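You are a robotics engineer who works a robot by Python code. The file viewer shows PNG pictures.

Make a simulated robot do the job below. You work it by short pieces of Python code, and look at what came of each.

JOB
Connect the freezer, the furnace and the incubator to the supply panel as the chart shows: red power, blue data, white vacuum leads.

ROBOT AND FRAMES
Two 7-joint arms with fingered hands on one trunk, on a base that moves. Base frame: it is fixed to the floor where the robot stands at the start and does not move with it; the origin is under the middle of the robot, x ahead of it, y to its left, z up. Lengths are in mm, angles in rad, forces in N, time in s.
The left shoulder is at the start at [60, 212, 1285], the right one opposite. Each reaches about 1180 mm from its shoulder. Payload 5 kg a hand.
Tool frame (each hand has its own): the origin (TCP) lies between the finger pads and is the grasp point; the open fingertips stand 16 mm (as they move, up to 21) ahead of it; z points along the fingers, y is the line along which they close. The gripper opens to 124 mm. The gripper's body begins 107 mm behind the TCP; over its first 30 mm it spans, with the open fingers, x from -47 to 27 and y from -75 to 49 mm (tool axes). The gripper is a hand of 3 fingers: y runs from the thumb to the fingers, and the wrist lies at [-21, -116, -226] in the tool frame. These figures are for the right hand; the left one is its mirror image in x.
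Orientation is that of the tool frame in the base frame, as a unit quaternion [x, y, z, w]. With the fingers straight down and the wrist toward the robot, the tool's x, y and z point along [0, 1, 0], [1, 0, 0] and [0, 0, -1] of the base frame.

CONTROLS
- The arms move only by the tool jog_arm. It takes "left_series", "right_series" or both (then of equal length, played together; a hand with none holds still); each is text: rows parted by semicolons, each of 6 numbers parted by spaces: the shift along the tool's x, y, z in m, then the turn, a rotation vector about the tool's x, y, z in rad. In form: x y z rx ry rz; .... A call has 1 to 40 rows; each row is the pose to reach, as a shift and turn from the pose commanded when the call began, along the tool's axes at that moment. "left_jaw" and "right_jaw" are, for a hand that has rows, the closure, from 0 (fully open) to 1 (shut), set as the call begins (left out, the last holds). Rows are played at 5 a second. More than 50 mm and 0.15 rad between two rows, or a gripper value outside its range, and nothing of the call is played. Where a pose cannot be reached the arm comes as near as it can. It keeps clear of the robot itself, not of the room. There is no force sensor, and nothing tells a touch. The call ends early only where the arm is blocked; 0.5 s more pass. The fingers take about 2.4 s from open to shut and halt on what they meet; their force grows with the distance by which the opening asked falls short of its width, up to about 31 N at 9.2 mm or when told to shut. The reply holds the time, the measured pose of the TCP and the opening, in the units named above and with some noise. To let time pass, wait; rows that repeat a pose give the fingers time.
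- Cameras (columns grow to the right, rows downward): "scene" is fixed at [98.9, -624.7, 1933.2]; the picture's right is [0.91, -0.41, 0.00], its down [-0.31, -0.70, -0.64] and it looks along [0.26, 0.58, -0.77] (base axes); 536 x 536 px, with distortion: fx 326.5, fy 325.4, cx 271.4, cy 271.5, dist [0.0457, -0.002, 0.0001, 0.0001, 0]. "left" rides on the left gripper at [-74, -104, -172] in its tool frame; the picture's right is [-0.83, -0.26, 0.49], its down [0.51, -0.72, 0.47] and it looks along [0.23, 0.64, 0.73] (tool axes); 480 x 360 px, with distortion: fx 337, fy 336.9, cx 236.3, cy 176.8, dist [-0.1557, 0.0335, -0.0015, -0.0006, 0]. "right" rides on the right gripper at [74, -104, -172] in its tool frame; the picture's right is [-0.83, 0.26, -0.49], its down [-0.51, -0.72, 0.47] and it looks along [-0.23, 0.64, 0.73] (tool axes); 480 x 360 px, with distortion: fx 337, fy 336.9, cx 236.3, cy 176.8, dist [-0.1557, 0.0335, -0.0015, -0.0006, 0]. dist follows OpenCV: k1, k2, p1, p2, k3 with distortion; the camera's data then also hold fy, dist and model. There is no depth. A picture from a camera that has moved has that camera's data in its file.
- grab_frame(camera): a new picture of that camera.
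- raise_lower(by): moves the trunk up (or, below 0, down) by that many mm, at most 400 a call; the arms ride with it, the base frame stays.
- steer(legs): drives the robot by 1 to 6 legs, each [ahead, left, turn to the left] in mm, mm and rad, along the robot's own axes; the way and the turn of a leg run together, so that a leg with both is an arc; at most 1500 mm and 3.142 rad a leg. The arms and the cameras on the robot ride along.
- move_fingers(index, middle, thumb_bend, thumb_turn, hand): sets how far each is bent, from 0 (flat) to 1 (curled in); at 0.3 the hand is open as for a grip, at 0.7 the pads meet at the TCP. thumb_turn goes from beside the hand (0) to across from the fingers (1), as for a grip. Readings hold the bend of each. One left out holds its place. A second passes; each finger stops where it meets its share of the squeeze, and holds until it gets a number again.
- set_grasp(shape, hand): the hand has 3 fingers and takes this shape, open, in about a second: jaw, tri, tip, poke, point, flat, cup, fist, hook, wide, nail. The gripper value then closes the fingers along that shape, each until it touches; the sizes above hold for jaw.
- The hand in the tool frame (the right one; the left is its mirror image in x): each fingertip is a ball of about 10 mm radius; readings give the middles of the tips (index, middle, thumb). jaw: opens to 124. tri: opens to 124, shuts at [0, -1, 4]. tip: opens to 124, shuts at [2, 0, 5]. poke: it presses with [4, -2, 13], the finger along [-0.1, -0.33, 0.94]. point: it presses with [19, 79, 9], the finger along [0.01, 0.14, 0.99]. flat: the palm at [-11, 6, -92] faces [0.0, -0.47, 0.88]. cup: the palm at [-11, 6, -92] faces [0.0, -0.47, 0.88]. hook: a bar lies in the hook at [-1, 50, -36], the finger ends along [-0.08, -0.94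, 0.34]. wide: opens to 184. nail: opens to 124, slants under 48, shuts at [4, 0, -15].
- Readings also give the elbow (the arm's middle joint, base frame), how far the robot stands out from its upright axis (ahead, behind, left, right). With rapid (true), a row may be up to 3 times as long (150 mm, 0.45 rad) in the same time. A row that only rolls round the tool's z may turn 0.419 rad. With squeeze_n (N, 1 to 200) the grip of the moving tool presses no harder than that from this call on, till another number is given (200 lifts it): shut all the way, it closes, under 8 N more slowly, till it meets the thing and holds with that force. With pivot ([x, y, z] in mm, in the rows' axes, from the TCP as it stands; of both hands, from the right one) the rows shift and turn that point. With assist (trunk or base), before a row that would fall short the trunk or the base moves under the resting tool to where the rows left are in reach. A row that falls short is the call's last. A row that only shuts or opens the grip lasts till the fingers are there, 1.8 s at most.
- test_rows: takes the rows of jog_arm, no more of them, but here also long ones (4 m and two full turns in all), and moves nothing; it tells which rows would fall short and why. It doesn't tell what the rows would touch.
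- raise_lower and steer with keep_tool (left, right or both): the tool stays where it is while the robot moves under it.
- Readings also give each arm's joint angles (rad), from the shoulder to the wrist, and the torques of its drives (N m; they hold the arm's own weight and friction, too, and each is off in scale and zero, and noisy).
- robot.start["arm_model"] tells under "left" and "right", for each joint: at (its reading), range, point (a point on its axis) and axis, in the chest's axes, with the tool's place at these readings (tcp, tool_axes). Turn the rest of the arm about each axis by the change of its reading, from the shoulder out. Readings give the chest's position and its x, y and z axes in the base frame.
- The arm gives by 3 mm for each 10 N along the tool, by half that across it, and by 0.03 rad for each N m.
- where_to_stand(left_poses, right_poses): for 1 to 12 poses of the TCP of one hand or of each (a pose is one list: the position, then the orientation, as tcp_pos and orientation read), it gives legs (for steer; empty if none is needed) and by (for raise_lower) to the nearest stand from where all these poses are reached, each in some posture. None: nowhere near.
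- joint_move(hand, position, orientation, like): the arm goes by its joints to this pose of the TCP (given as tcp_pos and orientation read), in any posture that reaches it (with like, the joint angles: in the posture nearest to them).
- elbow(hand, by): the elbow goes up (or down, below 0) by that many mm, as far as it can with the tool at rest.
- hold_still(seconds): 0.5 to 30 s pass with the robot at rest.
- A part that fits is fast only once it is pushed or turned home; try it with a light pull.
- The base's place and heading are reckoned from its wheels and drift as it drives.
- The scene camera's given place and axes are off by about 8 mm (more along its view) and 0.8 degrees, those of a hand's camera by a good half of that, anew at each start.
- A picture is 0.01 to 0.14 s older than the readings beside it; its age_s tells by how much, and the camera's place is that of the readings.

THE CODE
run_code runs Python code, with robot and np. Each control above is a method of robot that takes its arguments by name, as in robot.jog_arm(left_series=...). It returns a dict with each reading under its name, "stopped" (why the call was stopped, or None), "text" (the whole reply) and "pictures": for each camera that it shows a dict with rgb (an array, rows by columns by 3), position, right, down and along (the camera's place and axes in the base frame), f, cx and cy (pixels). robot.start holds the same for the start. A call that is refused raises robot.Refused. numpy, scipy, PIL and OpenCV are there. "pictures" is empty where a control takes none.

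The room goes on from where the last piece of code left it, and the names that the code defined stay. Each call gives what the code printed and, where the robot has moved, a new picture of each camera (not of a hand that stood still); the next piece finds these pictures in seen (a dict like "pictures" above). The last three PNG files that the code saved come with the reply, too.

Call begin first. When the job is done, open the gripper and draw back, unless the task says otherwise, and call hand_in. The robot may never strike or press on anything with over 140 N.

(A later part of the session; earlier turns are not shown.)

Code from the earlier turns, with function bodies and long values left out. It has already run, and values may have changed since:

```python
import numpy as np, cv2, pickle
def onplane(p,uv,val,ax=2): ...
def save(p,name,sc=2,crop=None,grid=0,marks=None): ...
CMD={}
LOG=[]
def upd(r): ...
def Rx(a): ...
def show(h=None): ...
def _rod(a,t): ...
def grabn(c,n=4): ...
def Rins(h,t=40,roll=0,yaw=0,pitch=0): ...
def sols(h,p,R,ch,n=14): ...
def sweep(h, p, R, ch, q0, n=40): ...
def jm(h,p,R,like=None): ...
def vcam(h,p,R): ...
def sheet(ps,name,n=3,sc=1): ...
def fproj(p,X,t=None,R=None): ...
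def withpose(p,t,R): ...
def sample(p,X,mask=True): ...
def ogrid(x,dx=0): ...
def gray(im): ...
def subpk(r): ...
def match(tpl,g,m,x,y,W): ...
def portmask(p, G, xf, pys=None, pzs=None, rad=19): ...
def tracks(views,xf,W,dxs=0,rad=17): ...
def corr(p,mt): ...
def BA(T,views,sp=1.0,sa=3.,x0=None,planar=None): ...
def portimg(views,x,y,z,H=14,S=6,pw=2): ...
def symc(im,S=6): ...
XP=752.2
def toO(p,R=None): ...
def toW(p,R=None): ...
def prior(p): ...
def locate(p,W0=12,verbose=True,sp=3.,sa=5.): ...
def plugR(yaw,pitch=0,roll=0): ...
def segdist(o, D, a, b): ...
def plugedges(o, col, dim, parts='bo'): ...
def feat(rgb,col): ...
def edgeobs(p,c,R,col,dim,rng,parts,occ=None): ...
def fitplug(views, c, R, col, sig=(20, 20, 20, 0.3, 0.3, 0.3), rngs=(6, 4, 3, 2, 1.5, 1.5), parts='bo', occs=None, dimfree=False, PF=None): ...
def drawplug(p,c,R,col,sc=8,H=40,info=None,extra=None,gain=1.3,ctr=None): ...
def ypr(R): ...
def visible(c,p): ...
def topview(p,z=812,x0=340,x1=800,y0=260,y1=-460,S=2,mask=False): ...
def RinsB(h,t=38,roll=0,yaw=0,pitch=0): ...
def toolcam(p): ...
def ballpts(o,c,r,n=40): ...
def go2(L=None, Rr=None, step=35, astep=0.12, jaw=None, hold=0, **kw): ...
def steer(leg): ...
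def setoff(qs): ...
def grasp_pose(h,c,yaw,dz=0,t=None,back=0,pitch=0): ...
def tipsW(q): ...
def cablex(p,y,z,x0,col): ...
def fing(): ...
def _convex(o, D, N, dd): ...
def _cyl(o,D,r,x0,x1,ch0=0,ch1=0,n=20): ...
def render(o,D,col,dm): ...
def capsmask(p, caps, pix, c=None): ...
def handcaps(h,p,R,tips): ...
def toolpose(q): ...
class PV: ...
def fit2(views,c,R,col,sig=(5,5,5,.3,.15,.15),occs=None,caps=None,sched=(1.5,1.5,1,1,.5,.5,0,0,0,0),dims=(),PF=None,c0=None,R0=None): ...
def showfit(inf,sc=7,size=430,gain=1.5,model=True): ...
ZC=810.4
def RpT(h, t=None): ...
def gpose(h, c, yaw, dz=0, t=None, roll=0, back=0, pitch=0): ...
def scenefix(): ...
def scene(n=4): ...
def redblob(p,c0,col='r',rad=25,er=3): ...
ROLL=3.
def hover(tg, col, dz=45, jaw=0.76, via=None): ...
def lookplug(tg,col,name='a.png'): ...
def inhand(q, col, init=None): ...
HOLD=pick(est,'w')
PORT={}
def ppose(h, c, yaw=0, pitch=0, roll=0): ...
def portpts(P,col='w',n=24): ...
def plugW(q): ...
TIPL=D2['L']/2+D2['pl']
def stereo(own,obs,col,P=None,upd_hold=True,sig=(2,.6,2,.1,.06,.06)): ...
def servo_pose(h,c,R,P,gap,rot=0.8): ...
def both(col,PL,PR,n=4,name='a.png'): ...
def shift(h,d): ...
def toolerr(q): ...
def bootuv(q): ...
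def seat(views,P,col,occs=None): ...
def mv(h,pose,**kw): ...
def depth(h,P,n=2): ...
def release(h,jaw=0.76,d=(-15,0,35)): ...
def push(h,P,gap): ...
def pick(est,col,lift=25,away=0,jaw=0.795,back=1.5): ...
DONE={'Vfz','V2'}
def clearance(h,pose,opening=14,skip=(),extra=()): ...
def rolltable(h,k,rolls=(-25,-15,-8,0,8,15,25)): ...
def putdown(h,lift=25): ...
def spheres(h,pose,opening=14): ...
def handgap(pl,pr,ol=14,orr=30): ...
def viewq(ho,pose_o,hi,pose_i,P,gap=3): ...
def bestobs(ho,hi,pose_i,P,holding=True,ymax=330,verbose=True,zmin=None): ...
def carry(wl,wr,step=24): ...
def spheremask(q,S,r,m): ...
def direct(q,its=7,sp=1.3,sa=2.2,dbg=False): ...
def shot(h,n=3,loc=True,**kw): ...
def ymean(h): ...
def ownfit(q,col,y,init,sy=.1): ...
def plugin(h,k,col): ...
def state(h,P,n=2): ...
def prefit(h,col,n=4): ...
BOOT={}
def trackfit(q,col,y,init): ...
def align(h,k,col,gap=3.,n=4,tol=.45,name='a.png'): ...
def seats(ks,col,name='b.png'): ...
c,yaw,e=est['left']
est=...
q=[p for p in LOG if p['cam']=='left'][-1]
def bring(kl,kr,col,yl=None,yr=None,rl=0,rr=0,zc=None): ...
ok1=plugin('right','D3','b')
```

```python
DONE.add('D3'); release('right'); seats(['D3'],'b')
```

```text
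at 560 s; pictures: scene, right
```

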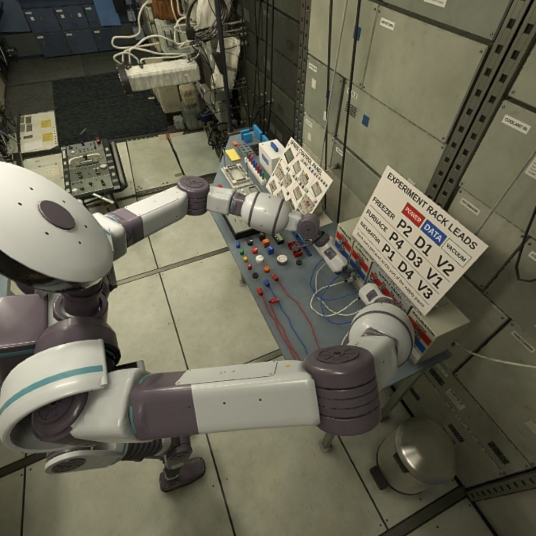

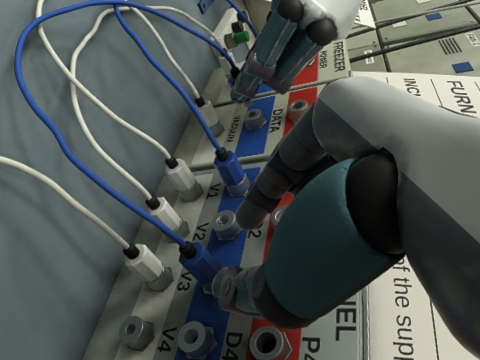

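```python
a=shot('left',3); b=shot('right',3); c,R,inf=seat([a,b],PORT['D3'],'b'); save(showfit(inf,size=350,gain=1.8,model=False),'c.png',1)
def push(h,P,gap):
    at=-gap
    def to(d,look=True):
        nonlocal at; mv(h,shift(h,(d-at,0,0)),step=2.5,hold=2); at=d; return depth(h,P) if look else None
    e=to(4.)
    if e[0]<1.3:
        print('NOT ENTERED'); to(-gap); return False
    to(11.); e=to(17.)
    if e[0]<9.5: e=to(20.)
    if e[0]<9.5:
        print('NOT HOME'); to(e[0]); return False
    top=e[0]; e=to(8.); ok=top-e[0]<3. and e[0]>8.3; print('pull: hand gave',round(top-e[0],2),'OK' if ok else 'LOOSE')
    e=to(16.); to(11.,False); return ok and e[0]>9.5
ok2=plugin('left','Dfu','b'); print(ok2)
if ok2: release('left'); seats(['Dfu','D3'],'b')
```

```text
seat: body front - port [-0.46  0.19  0.28] ypr [ 1.   3.2 -2.4] [1.8, 3.1]
left Dfu in tool [-0.9 -0.5  6.5] [-0.3  0.2  1.2] boot moved [-0.1  0.4] W [-1.5 -0.3  0.7] tip-port [-12.16   0.71   0.63] n (12, 4283) sd [0.11 0.08 0.1 ] sg [1.5] open 16.0
left Dfu in tool [-0.9 -0.5  6.6] [-0.2  0.1  1.4] boot moved [-0.2  0.5] W [-0.2 -0.5  0.8] tip-port [-3.31 -0.47  0.1 ] n (12, 4225) sd [0.11 0.07 0.09] sg [1.5] open 16.0
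   left tip-port [ 3.3 -0.6  0. ] toolerr [-0.7  0.6  0.6] boot [243.7 236.3] open 14.2 tq [43.11, 3.87, 18.38, 2.84] n (6, 4114)
   left tip-port [ 7.2 -1.1  0.5] toolerr [-3.8  0.1  1.2] boot [243.6 235.6] open 14.2 tq [46.66, 4.35, 19.86, -1.1] n (6, 4109)
   left tip-port [11.7 -1.   0.4] toolerr [-5.3  0.3  1.1] boot [243.8 235.7] open 14.6 tq [48.72, 5.01, 20.64, -1.55] n (8, 4204)
   left tip-port [ 9.9  0.6 -0.5] toolerr [1.9 1.6 0. ] boot [243.2 239.1] open 13.6 tq [42.4, 1.28, 16.47, 7.49] n (7, 4132)
pull: hand gave 1.75 OK
   left tip-port [11.3 -0.5 -0.3] toolerr [-4.7  0.6  0.4] boot [243.7 237.7] open 14.1 tq [47.29, 2.64, 20.35, -0.21] n (8, 4259)
seated: centre-port [ 0.76 -0.56 -0.15] [0.8 0.2 3. ]
True
Dfu 1 seat: body front - port [0.26 0.73 0.17] ypr [1.2 0.3 1. ] [2.1]
D3 1 seat: body front - port [-0.57 -0.65 -0.35] ypr [-1.4  1.3  0.8] [2.5]
at 575 s; pictures: scene, left, c.png, a.png, b.png
```

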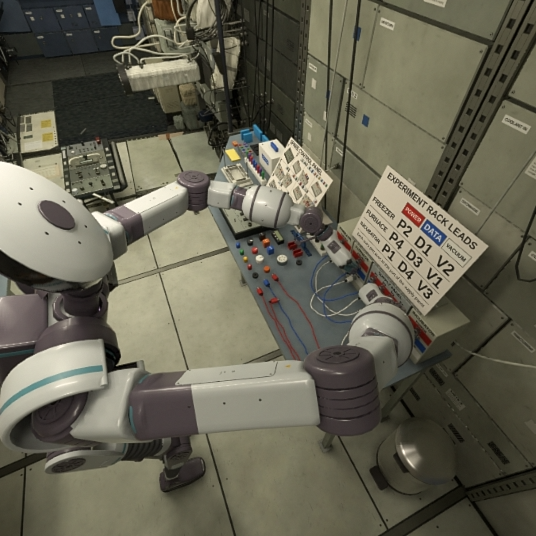

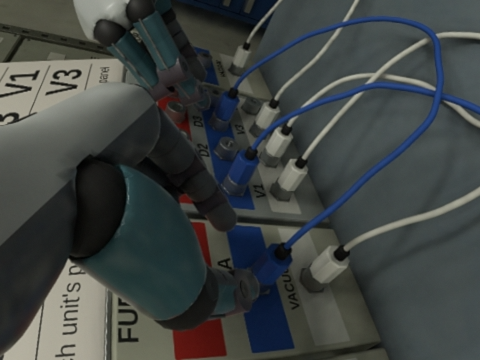

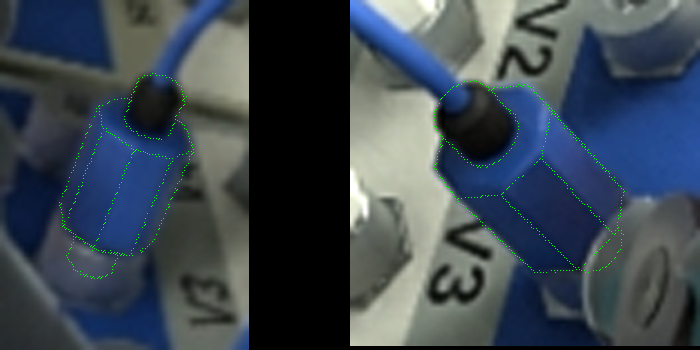

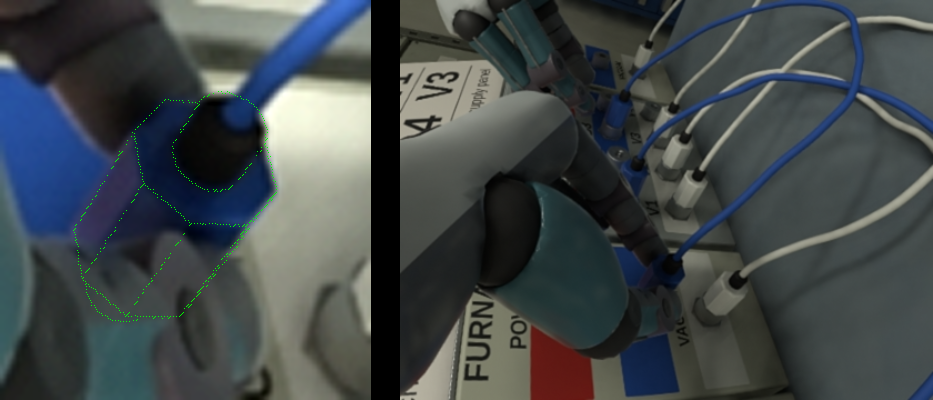

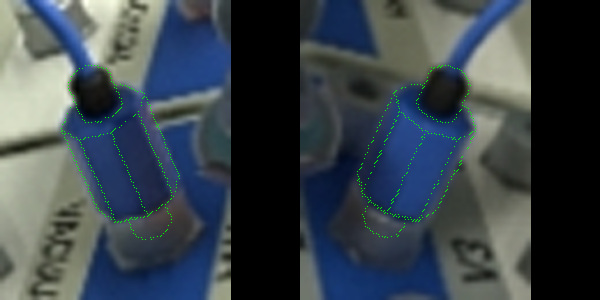

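```python
est=hover({'left':(432,180,90),'right':(430,-285,-90)},'b',via={'left':[gpose('left',(620,80,1000),20),gpose('left',(450,175,930),90)],'right':[gpose('right',(620,-230,1000),-20),gpose('right',(450,-285,930),-90)]}); show()
def lastq(h): return prior([p for p in LOG if p['cam']==h][-1])
def local(h,c,z=804,H=70):
    im=topview(lastq(h),z,c[0]-H,c[0]+H,c[1]+H,c[1]-H,4,True); return np.clip(im*1.5,0,255).astype(np.uint8)[:8*H-2,:8*H-2]
save(np.hstack([local(h,est[h][0]) for h in est]),'b.png',1)
```

```text
left plug [429.3 181.1 810.5] ypr [91.4 -0.3  0.9] sg [1.5] nloc (8, 1489) tool-cmd [0.5 0.5 0.5]
right plug [ 432.  -283.8  810.1] ypr [-89.5  -0.8  -1. ] sg [3.5] nloc (38, 3966) tool-cmd [1.3 0.1 0.8]
left pos [433.2 178.6 860.9] err [0.111 0.616 1.538] aerr [-0.005  0.002  0.003] open 30.6 q [1.522, 0.845, -1.63, 2.112, 0.262, -1.778, 1.091] elbow [167.5, 467.4, 1137.7]
right pos [ 430.3 -281.9  859.6] err [-1.02   1.179  0.115] aerr [ 0.005  0.004 -0.007] open 31.1 q [1.929, 0.634, -2.112, 2.087, 0.531, -1.726, 1.456] elbow [261.5, -550.9, 1254.2]
t 580.4 chest [-159.3, -78.3, 1296.3] base [-200.4, -78.7, 0.005]
at 580 s; pictures: scene, right, left, a.png, b.png
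```

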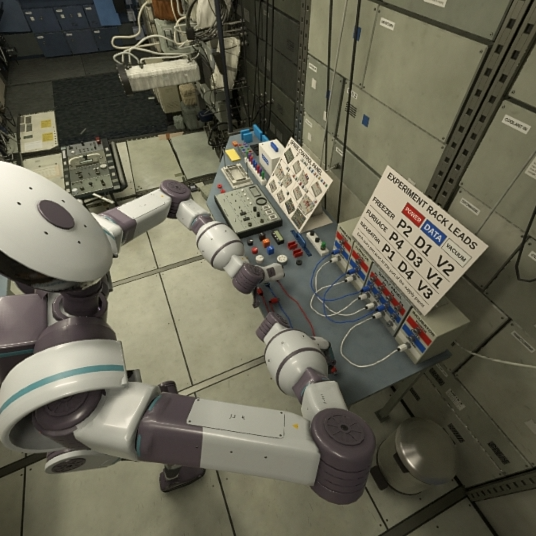

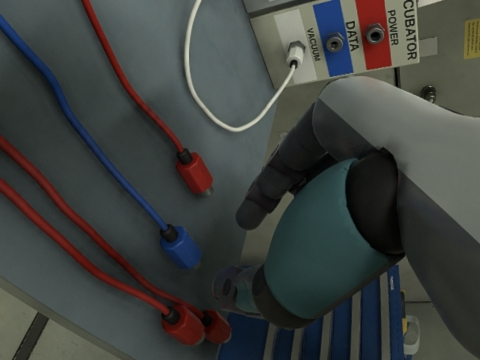

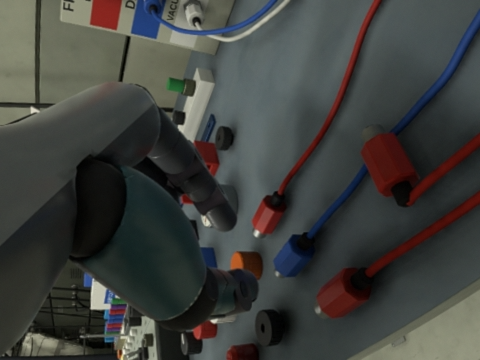

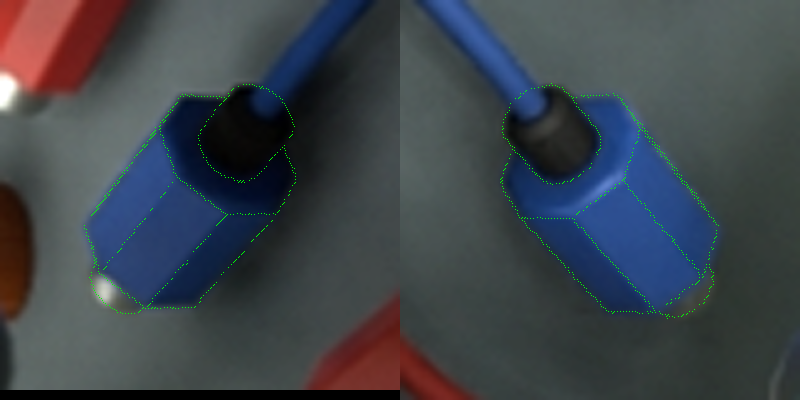

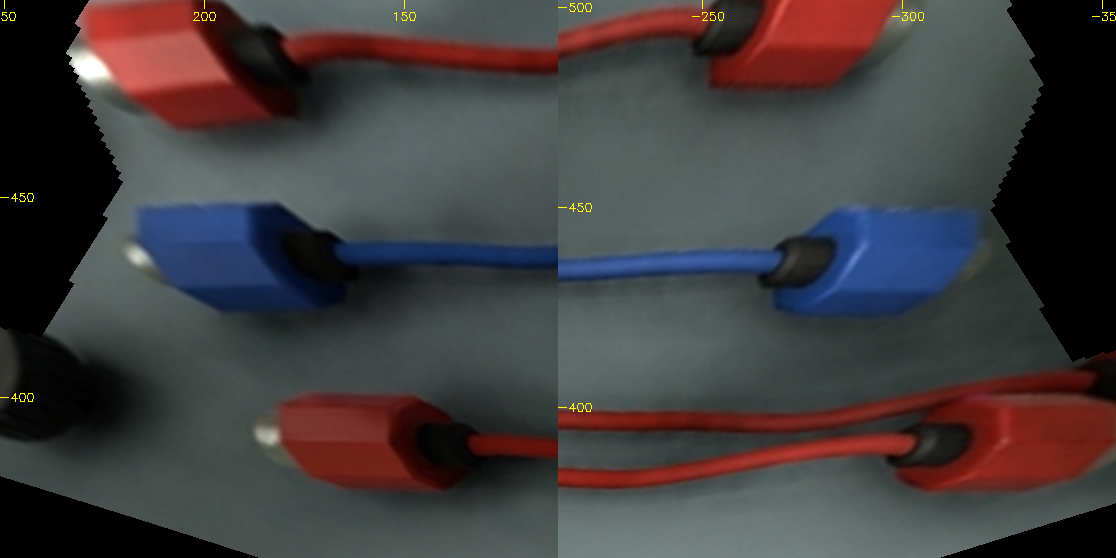

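```python
if pick(est,'b',lift=14,jaw=0.8,back=1.):
    go2([shift('left',(10,0,14)),shift('left',(45,0,16))],[shift('right',(10,0,14)),shift('right',(25,0,16))],step=10,hold=2)
    rolltable('left','D4',(0,7,12))
    a=shot('left',2,loc=False); save(a,'a.png',2)
```

```text
left before closing: err [1.1 1.1 1.1] open 25.7
right before closing: err [ 1.5  1.2 -0.2] open 23.3
left open 9.7 [-1.9, 16.3, 5.3] [2.4, -17.5, 3.1] [0.65, 1.0, 0.66, 1.0]
right open 11.9 [2.2, 15.9, 4.7] [-2.4, -16.1, 3.2] [0.65, 1.0, 0.65, 1.0]
left in hand [-1.2 -0.1  6.8] ypr [ 1.9  2.2 -0.6] tips in plug [[-1.8, -15.4, 0.3], [0.1, 18.1, 2.4]] open 9.3 sg [2.3]
right in hand [ 1.1 -0.8  9.9] ypr [-4.3 -0.3 -0.6] tips in plug [[-5.4, 16.6, 3.9], [-1.3, -17.0, 4.7]] open 12.4 sg [1.5]
left D4 roll 0 [(np.float64(7.2), 'D3'), (np.float64(3.5), 'D3'), (np.float64(0.9), 'D3')]
left D4 roll 7 [(np.float64(10.0), 'D3'), (np.float64(5.8), 'D3'), (np.float64(3.1), 'D3')]
left D4 roll 12 [(np.float64(11.5), 'D3'), (np.float64(7.1), 'D3'), (np.float64(4.3), 'D3')]
at 589 s; pictures: scene, right, left, b.png, a.png
```

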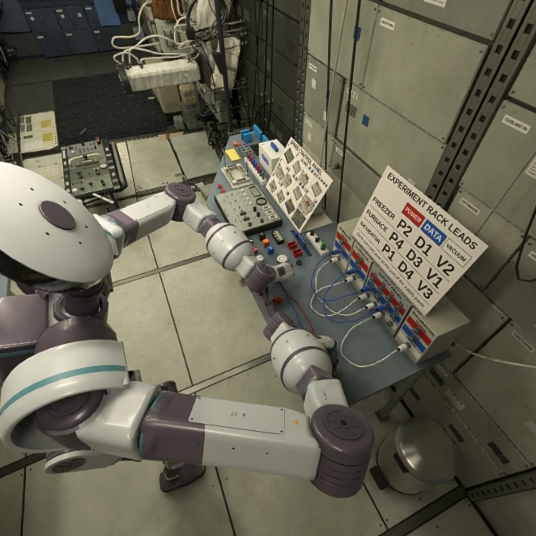

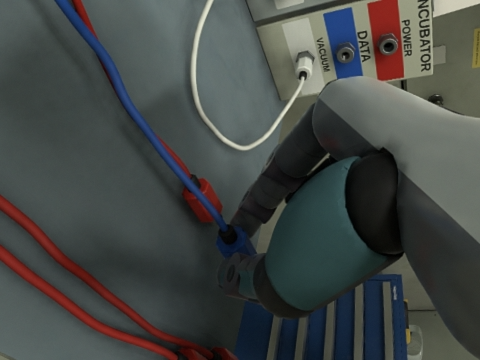

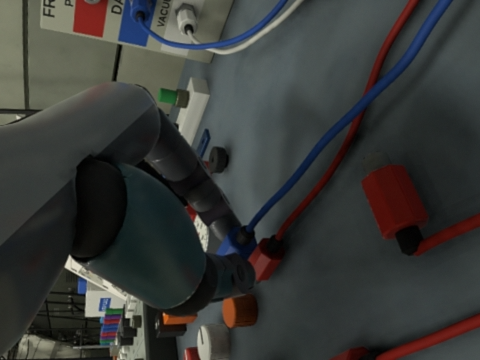

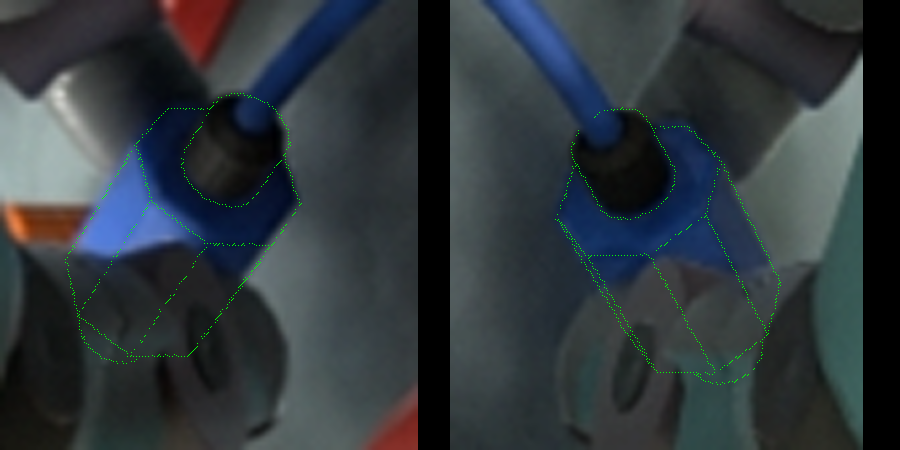

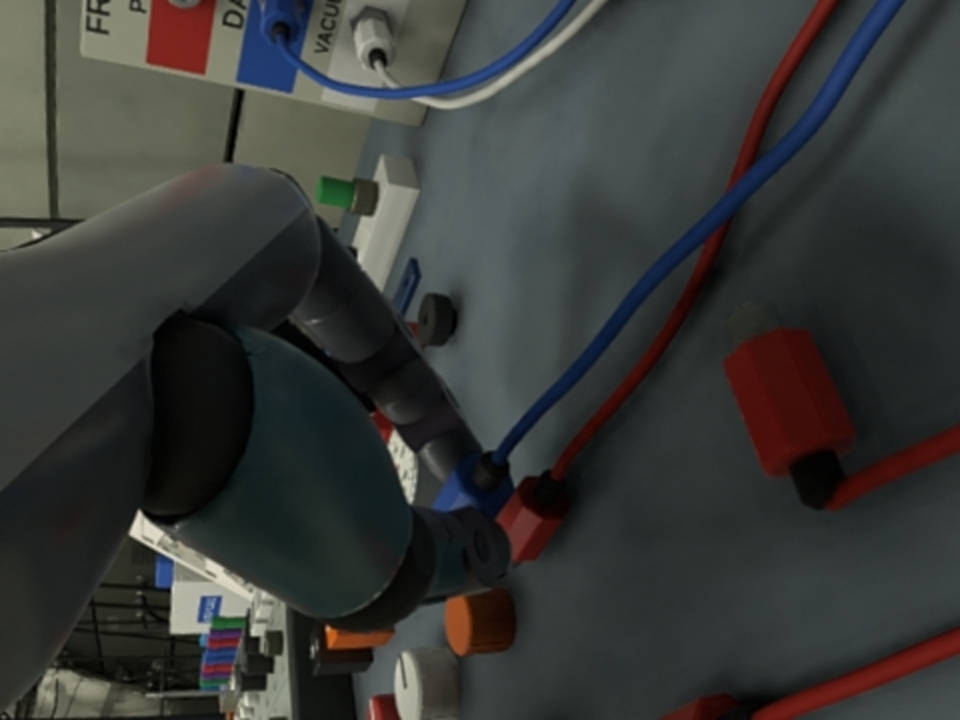

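```python
H0=bring('D4','Din','b',yr=-425,rl=8)
```

```text
gaps [np.float64(61.0), np.float64(114.0), np.float64(93.0), np.float64(93.0)]
left prefit [-2.  -0.1  5.9] [5.6 1.6 0.3] w 19.3 sg [1.5] boot [243.6 234.5] ys [-0.1 -1.4]
right prefit [ 1.4 -1.4  9.1] [ 0.3 -0.7 -0.9] w 19.2 sg [1.5] boot [228.2 237. ] ys [-1.2 -1.2 -0.5]
clear (np.float64(12.3), 'D3') (np.float64(41.0), 'face') 93.0
left open 11.1 [-3.5, 16.9, 5.9] [-0.3, -17.0, 4.2] [0.64, 1.0, 0.66, 1.0]
right open 11.0 [2.0, 15.3, 5.1] [0.8, -17.8, 4.0] [0.65, 1.0, 0.66, 1.0]
left in tool [-1.96  0.39  6.31] turn [-2.8 -1.3  0.3] ypr W [-2.7 -1.8  8.4] tip-port [-11.97  -0.97  -1.12] sg [1.5, 3.5] nloc [(5, 3000), (15, 1107)]
right in tool [ 1.13 -1.51  9.32] turn [-0.9  0.5  0. ] ypr W [-1.2  0.5  0. ] tip-port [-11.51  -1.46   1.47] sg [1.5, 1.6] nloc [(15, 1107), (5, 3000)]
at 602 s; pictures: scene, right, left, b.png, a.png
```

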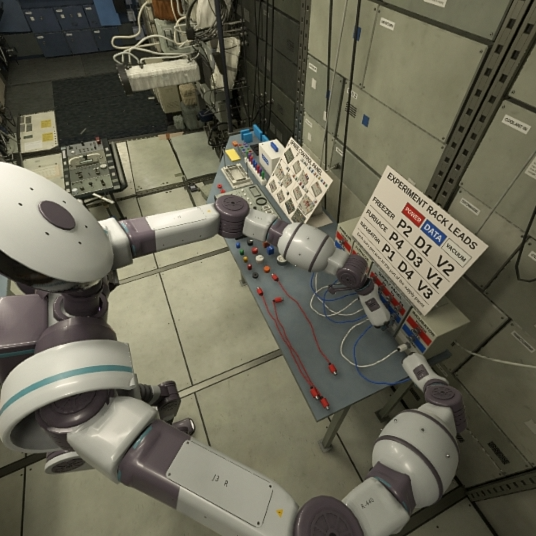

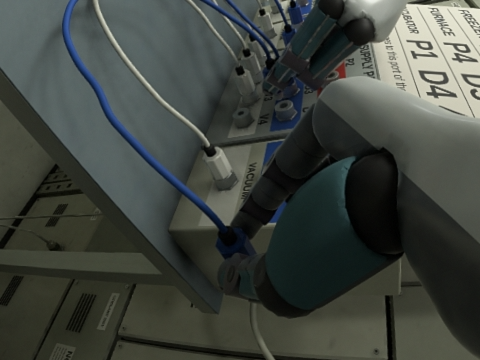

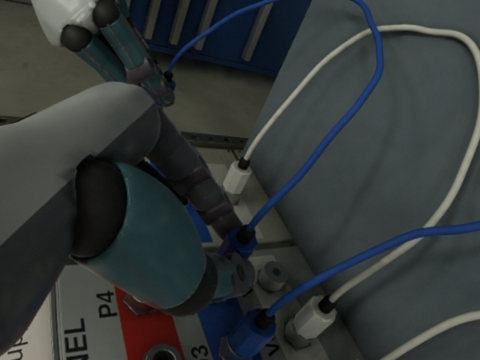

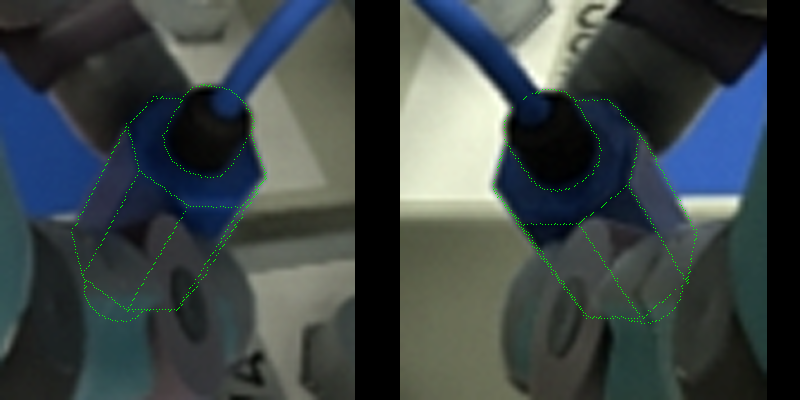

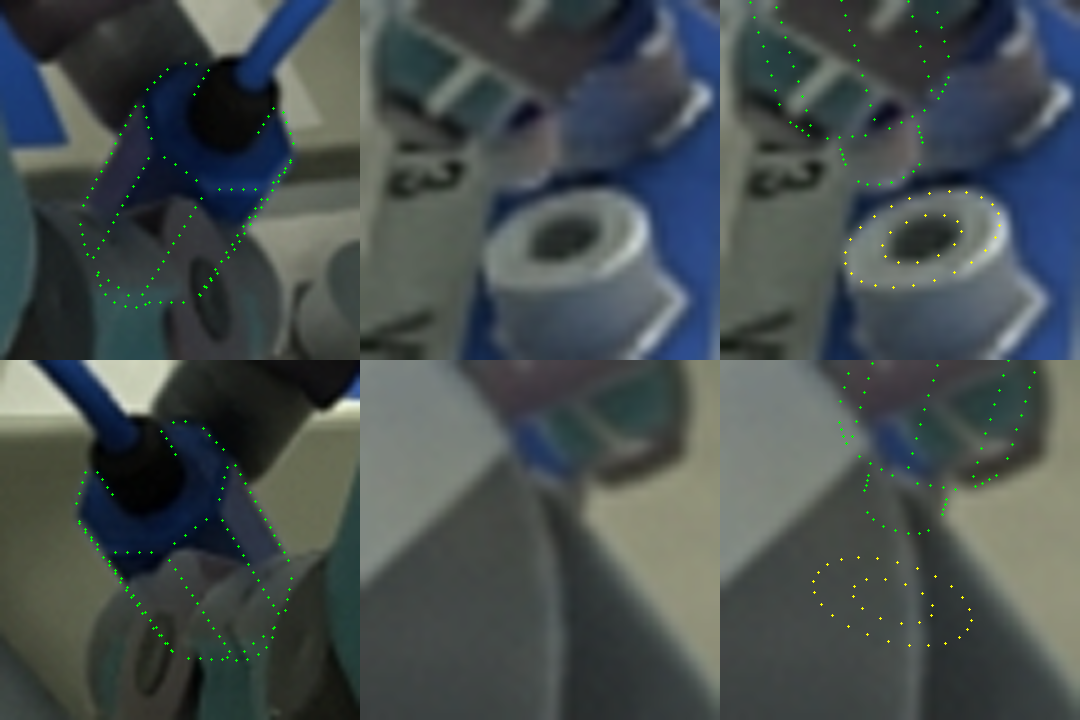

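```python
ok1=plugin('left','D4','b'); print(ok1)
if ok1:
    release('left',jaw=0.785)
    mv('left',ppose('left',(705,-110,990),0),step=20,hold=1); pR=PORT['Din']
    go2(None,[ppose('right',(705,-345,910),0),ppose('right',pR-[TIPL+10,0,0],0)],step=18,hold=3); print(handgap(CMD['left'],CMD['right'],30,14))
    ok2=plugin('right','Din','b'); print(ok2)
    if ok2: release('right'); seats(['D4','Din'],'b')
```

```text
left D4 in tool [-2.1  0.4  6.5] [-0.2  0.3  0.6] boot moved [0.3 0.6] W [-2.9 -1.5  9. ] tip-port [-12.1   -1.04  -0.92] n (5, 2960) sd [0.16 0.17 0.1 ] sg [1.5] open 11.1
left D4 in tool [-2.1  0.4  6.5] [-0.2  0.2  0.4] boot moved [0.2 0.6] W [-0.3 -0.2  8.6] tip-port [-3.36  0.41  0.05] n (7, 3595) sd [0.14 0.12 0.08] sg [1.5] open 9.9
   left tip-port [3.  0.6 0.4] toolerr [-1.6  1.2  0.7] boot [243.7 234.9] open 10.3 tq [47.31, -1.35, 17.24, 0.6] n (8, 3913)
   left tip-port [7.1 0.2 0.9] toolerr [-4.6  0.8  1.3] boot [243.9 233.7] open 11.0 tq [51.0, 0.73, 17.04, -2.66] n (7, 4173)
   left tip-port [11.3  0.2  0.7] toolerr [-6.4  0.8  1.1] boot [244.3 233.5] open 10.4 tq [52.37, 2.4, 18.6, -4.57] n (7, 4454)
   left tip-port [ 9.7  0.8 -0.3] toolerr [ 1.   1.3 -0. ] boot [243.2 235.1] open 10.1 tq [46.59, -2.87, 15.7, 4.83] n (7, 4391)
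pull: hand gave 1.57 OK
   left tip-port [10.9  0.3  0.2] toolerr [-5.8  0.8  0.6] boot [244.2 234.4] open 10.2 tq [51.5, -0.3, 18.35, -2.18] n (7, 4476)
seated: centre-port [0.14 0.36 0.47] [ 0.4 -0.5 10.2]
True
102.0
right Din in tool [ 0.5 -1.5  9.3] [ 0.4  0.5 -1.4] boot moved [0.4 1.2] W [ 0.2  0.6 -1.1] tip-port [-8.96 -0.28  1.76] n (17, 4758) sd [0.12 0.07 0.1 ] sg [1.5] open 12.8
right Din in tool [ 1.1 -1.9  8.1] [ 3.3 -0.2 -2.6] boot moved [0.5 1.6] W [ 3.6 -0.4 -1.6] tip-port [-3.75  1.25  0.34] n (4, 4624) sd [0.12 0.07 0.09] sg [1.5] open 12.8
right Din in tool [ 1.1 -1.9  8.2] [ 3.2 -0.3 -2.8] boot moved [0.5 1.6] W [ 2.5 -0.5 -1.8] tip-port [-3.22  0.26 -0.03] n (21, 4707) sd [0.12 0.06 0.09] sg [1.5] open 12.8
right Din in tool [ 1.  -1.8  8.4] [ 3.1 -0.2 -2.6] boot moved [0.2 1.8] W [ 1.4 -0.5 -1.7] tip-port [-3.01 -0.12 -0.1 ] n (21, 4883) sd [0.12 0.06 0.09] sg [1.5] open 12.8
   right tip-port [ 2.9 -0.1 -0.3] toolerr [-0.2 -0.3  0.9] boot [228.5 238.9] open 12.1 tq [44.03, 4.3, 16.58, -1.78] n (24, 4957)
   right tip-port [6.8 0.3 0.1] toolerr [-3.3  0.1  1.4] boot [227.7 238. ] open 11.7 tq [47.91, 5.06, 17.01, -3.76] n (24, 5145)
   right tip-port [12.3  0.4  0.6] toolerr [-3.8  0.2  1.9] boot [226.2 237.4] open 11.5 tq [46.49, 4.92, 16.73, -3.6] n (27, 5410)
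   right tip-port [10.3 -0.6 -0.3] toolerr [ 3.2 -0.7  0.9] boot [227.9 238.6] open 11.3 tq [41.04, 4.0, 13.29, 1.63] n (24, 5171)
pull: hand gave 2.0 OK
   right tip-port [11.7  0.5 -0.2] toolerr [-3.4  0.3  1.1] boot [227.5 237.5] open 12.4 tq [48.23, 4.48, 17.22, -3.72] n (26, 5235)
seated: centre-port [ 0.69 -0.04 -0.28] [-0.1 -1.2 -1.5]
True
D4 2 seat: body front - port [-0.27 -0.03  0.11] ypr [-1.2 -0.5  7.2] [2.9, 4.1]
Din 1 seat: body front - port [-0.24 -0.15 -0.27] ypr [-0.6 -1.   1.9] [2.4]
at 639 s; pictures: scene, right, left, a.png, b.png
```

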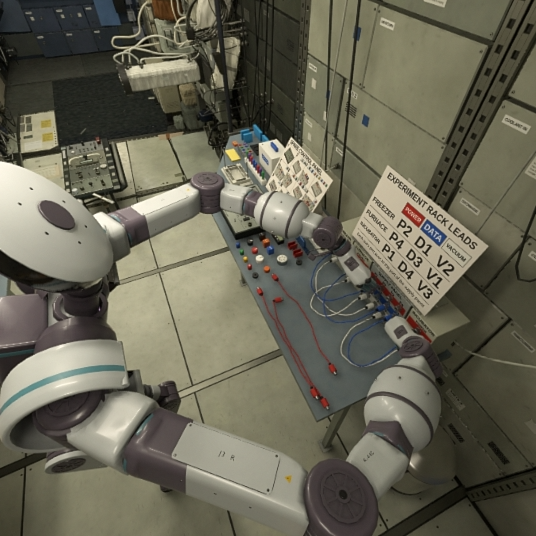

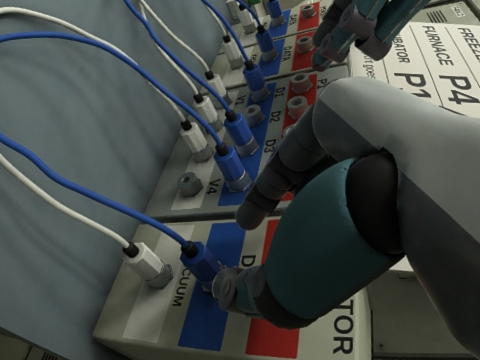

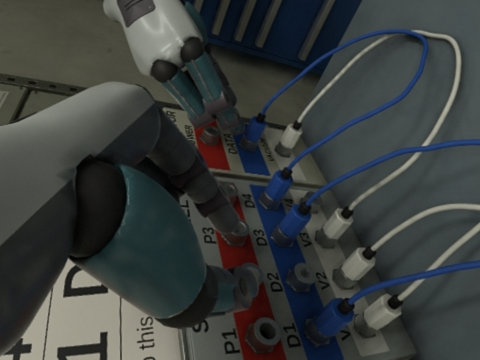

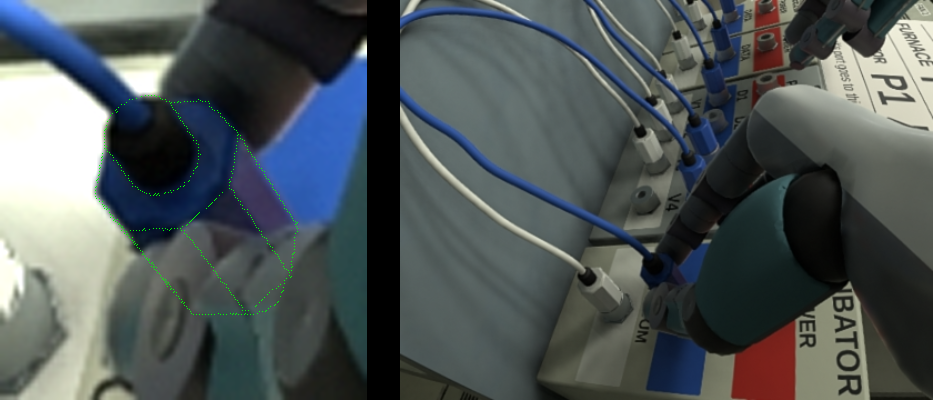

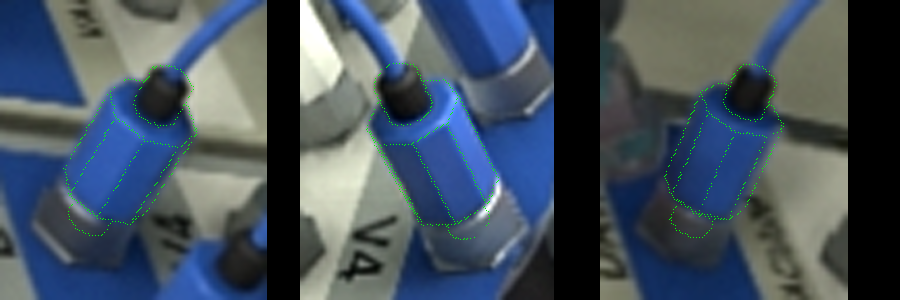

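```python
keep=set(DONE)
DONE|={'P2','Pfz','Pfu','P4'}; rolltable('left','P1',(-25,-18,-12,-6,0))
DONE.clear(); DONE|=keep|{'P1','Pin'}; rolltable('right','P2',(0,6,12,18,25))
DONE.clear(); DONE|=keep
est=hover({'left':(477,190,95),'right':(488,-265,-90)},'r',via={'left':[gpose('left',(620,20,1030),20),gpose('left',(490,175,930),90)],'right':[gpose('right',(620,-300,1020),-20),gpose('right',(490,-270,930),-90)]}); show()
save(np.hstack([local(h,est[h][0]) for h in est]),'b.png',1)
```

```text
left P1 roll -25 [(np.float64(15.8), 'face'), (np.float64(13.3), 'P2'), (np.float64(11.4), 'P2')]
left P1 roll -18 [(np.float64(14.8), 'P2'), (np.float64(11.4), 'P2'), (np.float64(9.2), 'P2')]
left P1 roll -12 [(np.float64(12.6), 'P2'), (np.float64(9.3), 'P2'), (np.float64(7.2), 'P2')]
left P1 roll -6 [(np.float64(9.3), 'P2'), (np.float64(6.8), 'P2'), (np.float64(4.9), 'P2')]
left P1 roll 0 [(np.float64(5.6), 'P2'), (np.float64(3.6), 'P2'), (np.float64(2.1), 'P2')]
right P2 roll 0 [(np.float64(4.8), 'P1'), (np.float64(2.9), 'P1'), (np.float64(1.0), 'P1')]
right P2 roll 6 [(np.float64(8.9), 'P1'), (np.float64(5.9), 'P1'), (np.float64(4.0), 'P1')]
right P2 roll 12 [(np.float64(11.7), 'P1'), (np.float64(8.5), 'P1'), (np.float64(6.5), 'P1')]
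right P2 roll 18 [(np.float64(14.0), 'P1'), (np.float64(10.7), 'P1'), (np.float64(8.6), 'P1')]
right P2 roll 25 [(np.float64(16.0), 'P1'), (np.float64(13.0), 'P1'), (np.float64(11.4), 'P1')]
left plug [475.5 194.1 809.8] ypr [96.8 -0.3  0.7] sg [2.4] nloc (6, 869) tool-cmd [-0.6  0.1 -0.5]
right plug [ 488.4 -268.4  810. ] ypr [-91.2   0.7  -0.8] sg [3.9] nloc (32, 4467) tool-cmd [ 1.5 -1.2  0.9]
left pos [476.8 189.2 859.5] err [-1.443  1.154  0.138] aerr [-0.004 -0.    -0.001] open 27.6 q [1.513, 0.801, -1.562, 1.983, 0.291, -1.773, 1.068] elbow [179.8, 451.0, 1128.7]
right pos [ 489.2 -262.9  858.7] err [-0.118  0.174 -0.785] aerr [ 0.001 -0.003 -0.004] open 28.9 q [0.737, 0.23, -0.539, 1.939, -0.489, -1.71, 0.159] elbow [45.6, -384.2, 852.3]
t 647.8 chest [-159.5, -79.1, 1295.0] base [-200.4, -78.8, 0.005]
at 648 s; pictures: scene, right, left, a.png, b.png
```

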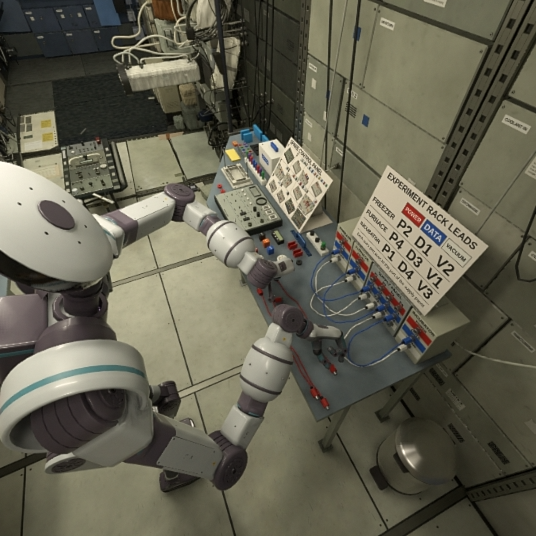

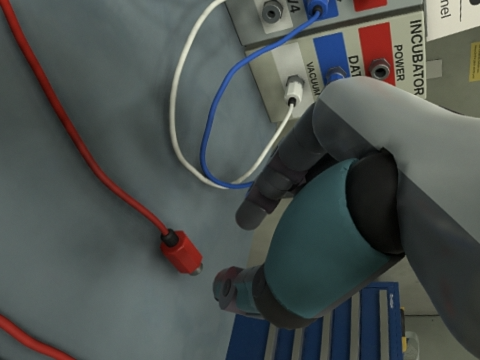

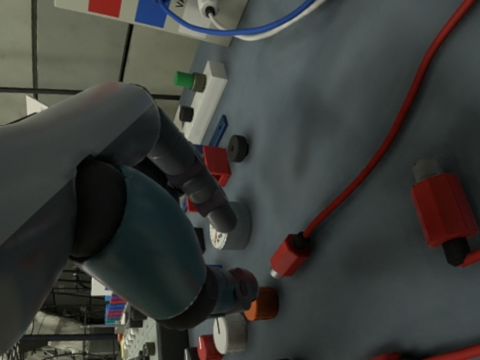

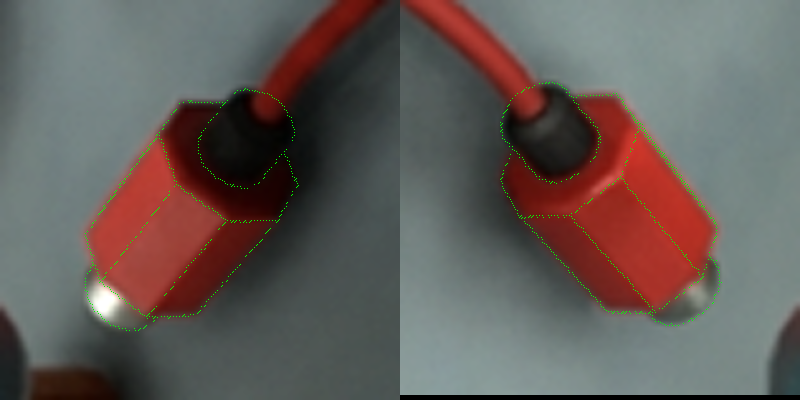

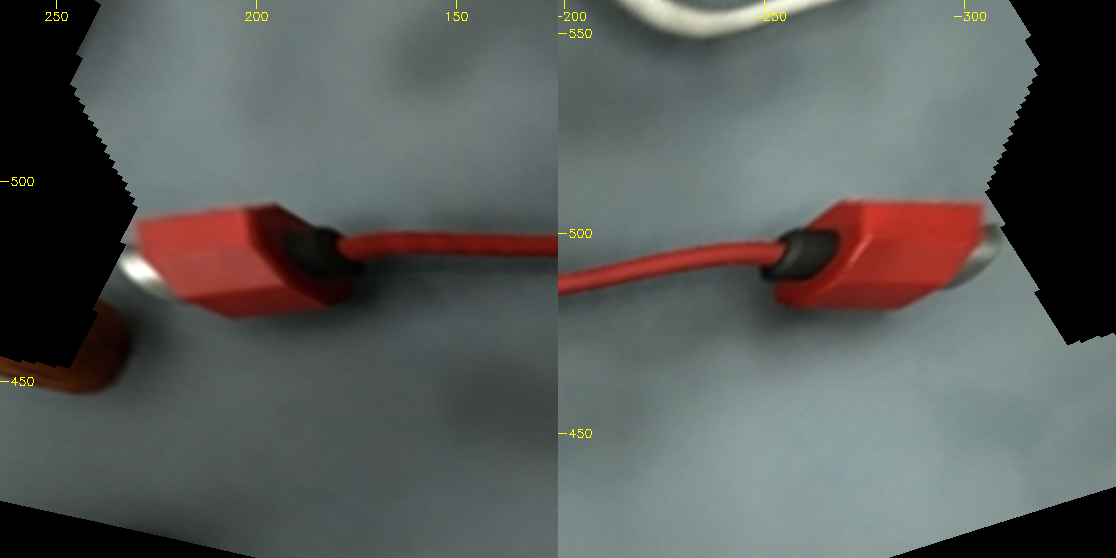

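```python
r=robot.elbow(hand='right',by=250); upd(r)
print(r['text'])
print(est)
import inspect
```

```text
time: 650.3
left_tcp_pos: [476.7, 189.2, 859.1]
left_orientation: [0.633, 0.703, 0.236, -0.222]
left_opening: 27.6
left_shape: tip
left_bend: [0.59, 0.93, 0.61, 1.0]
left_fingertips: [[-0.3, 24.4, 6.3], [13.4, -3.6, -57.0], [1.2, -25.5, 4.0]]
left_joint angles: [1.511, 0.801, -1.564, 1.981, 0.291, -1.773, 1.068]
left_joint torques: [34.23, 7.45, 16.75, 7.37, -1.22, -0.1, 0.5]
left_elbow: [179.8, 451.0, 1128.7]
right_tcp_pos: [489.0, -263.1, 858.4]
right_orientation: [0.676, 0.66, -0.212, 0.249]
right_opening: 28.9
right_shape: tip
right_bend: [0.59, 0.93, 0.61, 1.0]
right_fingertips: [[1.2, 25.0, 4.3], [-12.6, -3.4, -57.0], [0.0, -26.3, 3.8]]
right_joint angles: [1.497, 0.656, -1.546, 1.939, 0.257, -1.815, 1.031]
right_joint torques: [35.74, 7.26, 13.78, 6.31, -1.38, -0.09, 0.16]
right_elbow: [218.3, -556.2, 1105.9]
trunk travel left (down, up): [-477.0, 87.0]
robot x, y, heading: [-200.4, -78.7, 0.005]
stands out: [746.0, 260.0, 606.0, 550.0]
chest position: [-159.7, -79.0, 1295.2]
chest axes: [[0.9226, 0.0004, -0.3858], [-0.0005, 1.0, -0.0001], [0.3858, 0.0003, 0.9226]]
{'left': (array([475.476, 194.092, 809.754]), np.float64(96.8), array([-0.586,  0.143, -0.525])), 'right': (array([ 488.364, -268.378,  810.03 ]), np.float64(-91.2), array([ 1.457, -1.176,  0.944]))}
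at 650 s; pictures: scene
```

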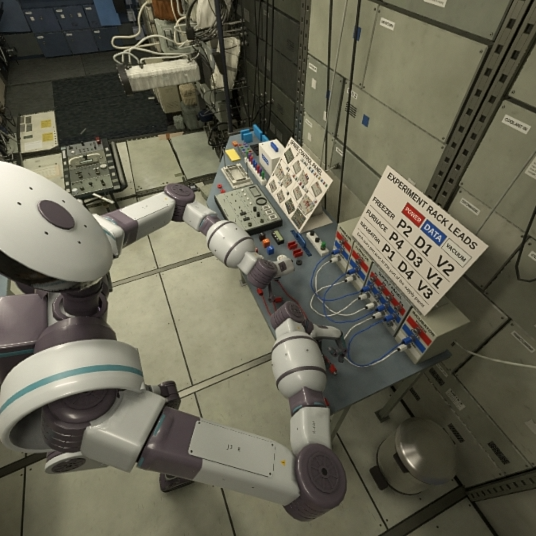

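```python
tg={h:(v[0][0],v[0][1],v[1]) for h,v in est.items()}
est=lookplug(tg,'r')
```

```text
left plug [474.9 193.1 810.4] ypr [96.5 -0.6  0.9] sg [2.2] nloc (6, 857) tool-cmd [-0.7  0.3 -0.8]
right plug [ 488.7 -267.9  810. ] ypr [-90.6   0.4   0.2] sg [3.2] nloc (32, 4430) tool-cmd [ 1.4 -0.7  0.6]
at 650 s; pictures: a.png
```

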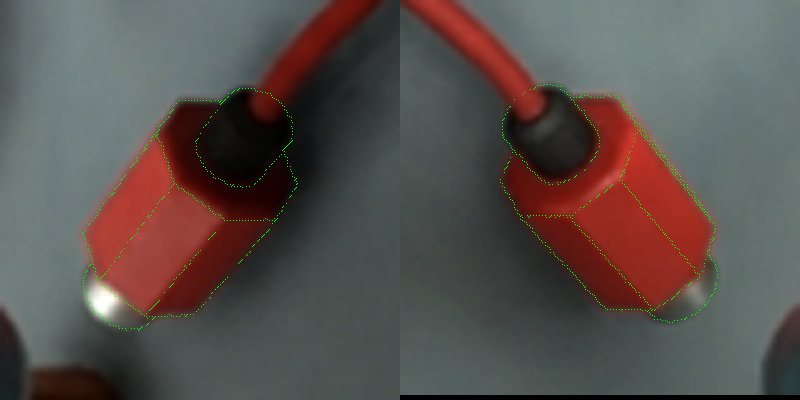

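```python
pick(est,'r',lift=30,jaw=0.78)
```

```text
left before closing: err [0.4 1.2 1.4] open 25.8
right before closing: err [0.2 0.7 0.3] open 25.7
left open 9.6 [-3.2, 15.2, 6.2] [1.0, -18.3, 3.0] [0.65, 1.0, 0.65, 1.0]
right open 9.6 [2.8, 15.4, 5.4] [-2.9, -17.9, 2.5] [0.65, 1.0, 0.65, 1.0]
left in hand [-0.9 -0.6  7.5] ypr [1.3 1.3 1. ] tips in plug [[-2.9, -15.7, 0.8], [-1.5, 17.6, 2.8]] open 10.1 sg [2.3]
right in hand [ 0.6 -2.7  9.8] ypr [-0.9  1.2  0.8] tips in plug [[-4.3, 15.9, 1.6], [-2.7, -17.1, 4.2]] open 10.1 sg [1.8]
at 658 s; pictures: scene, right, left, b.png
```

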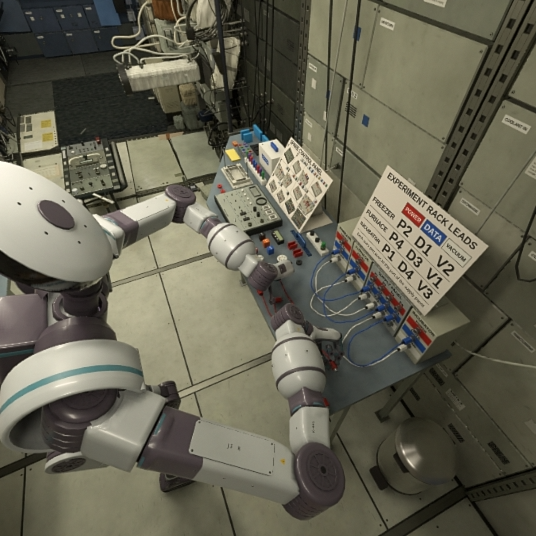

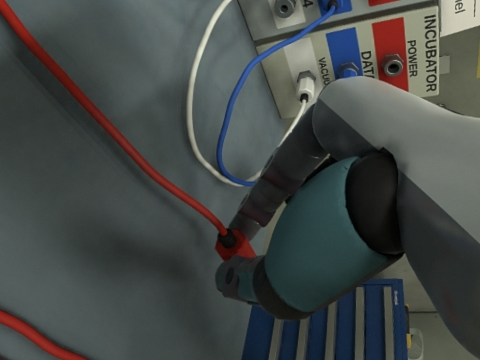

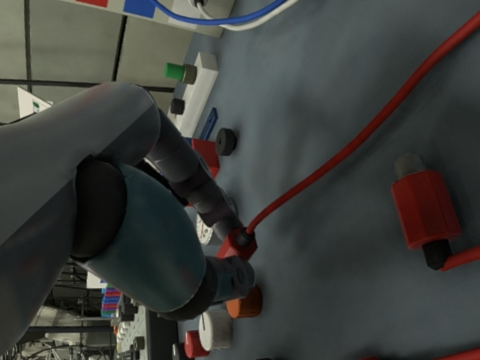

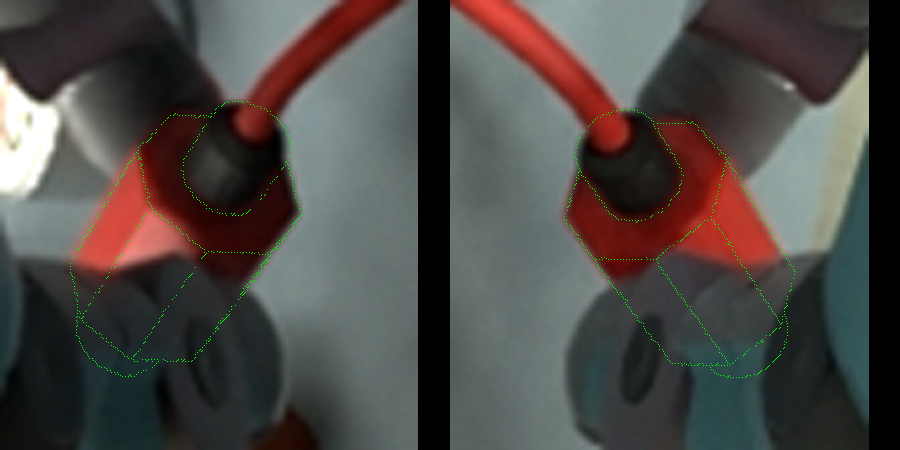

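```python
H0=bring('Pfz','P2','r')
```

```text
gaps [np.float64(48.0), np.float64(148.0), np.float64(153.0), np.float64(153.0)]
left prefit [-0.9 -0.1  9.1] [2.  0.7 2.5] w 19.4 sg [1.5] boot [244.6 238.3] ys [-2.2 -1.3]
right prefit [ 1.1 -3.6  6.5] [ 1.6  0.2 -2.8] w 19.2 sg [1.5] boot [228.9 239.7] ys [-2.9 -3.2]
clear (np.float64(27.4), 'Pfz') (np.float64(26.0), 'P2') 157.0
left open 10.1 [-3.2, 15.2, 6.2] [-0.6, -19.5, 4.5] [0.65, 1.0, 0.65, 1.0]
right open 10.5 [3.2, 13.3, 6.6] [-1.0, -19.1, 2.8] [0.65, 1.0, 0.65, 1.0]
left in tool [-1.59 -0.84  7.55] turn [-1.8 -1.1 -1.2] ypr W [-1.7 -1.  -1.2] tip-port [-13.16   0.89  -0.22] sg [1.5, 4.5] nloc [(26, 5308), (36, 5683)]
right in tool [ 0.29 -2.68  8.35] turn [ 0.2  0.1 -1.7] ypr W [ 0.1  0.4 -1.5] tip-port [-8.82  1.39  0.83] sg [1.5, 1.9] nloc [(36, 5683), (26, 5308)]
at 669 s; pictures: scene, right, left, b.png, a.png
```

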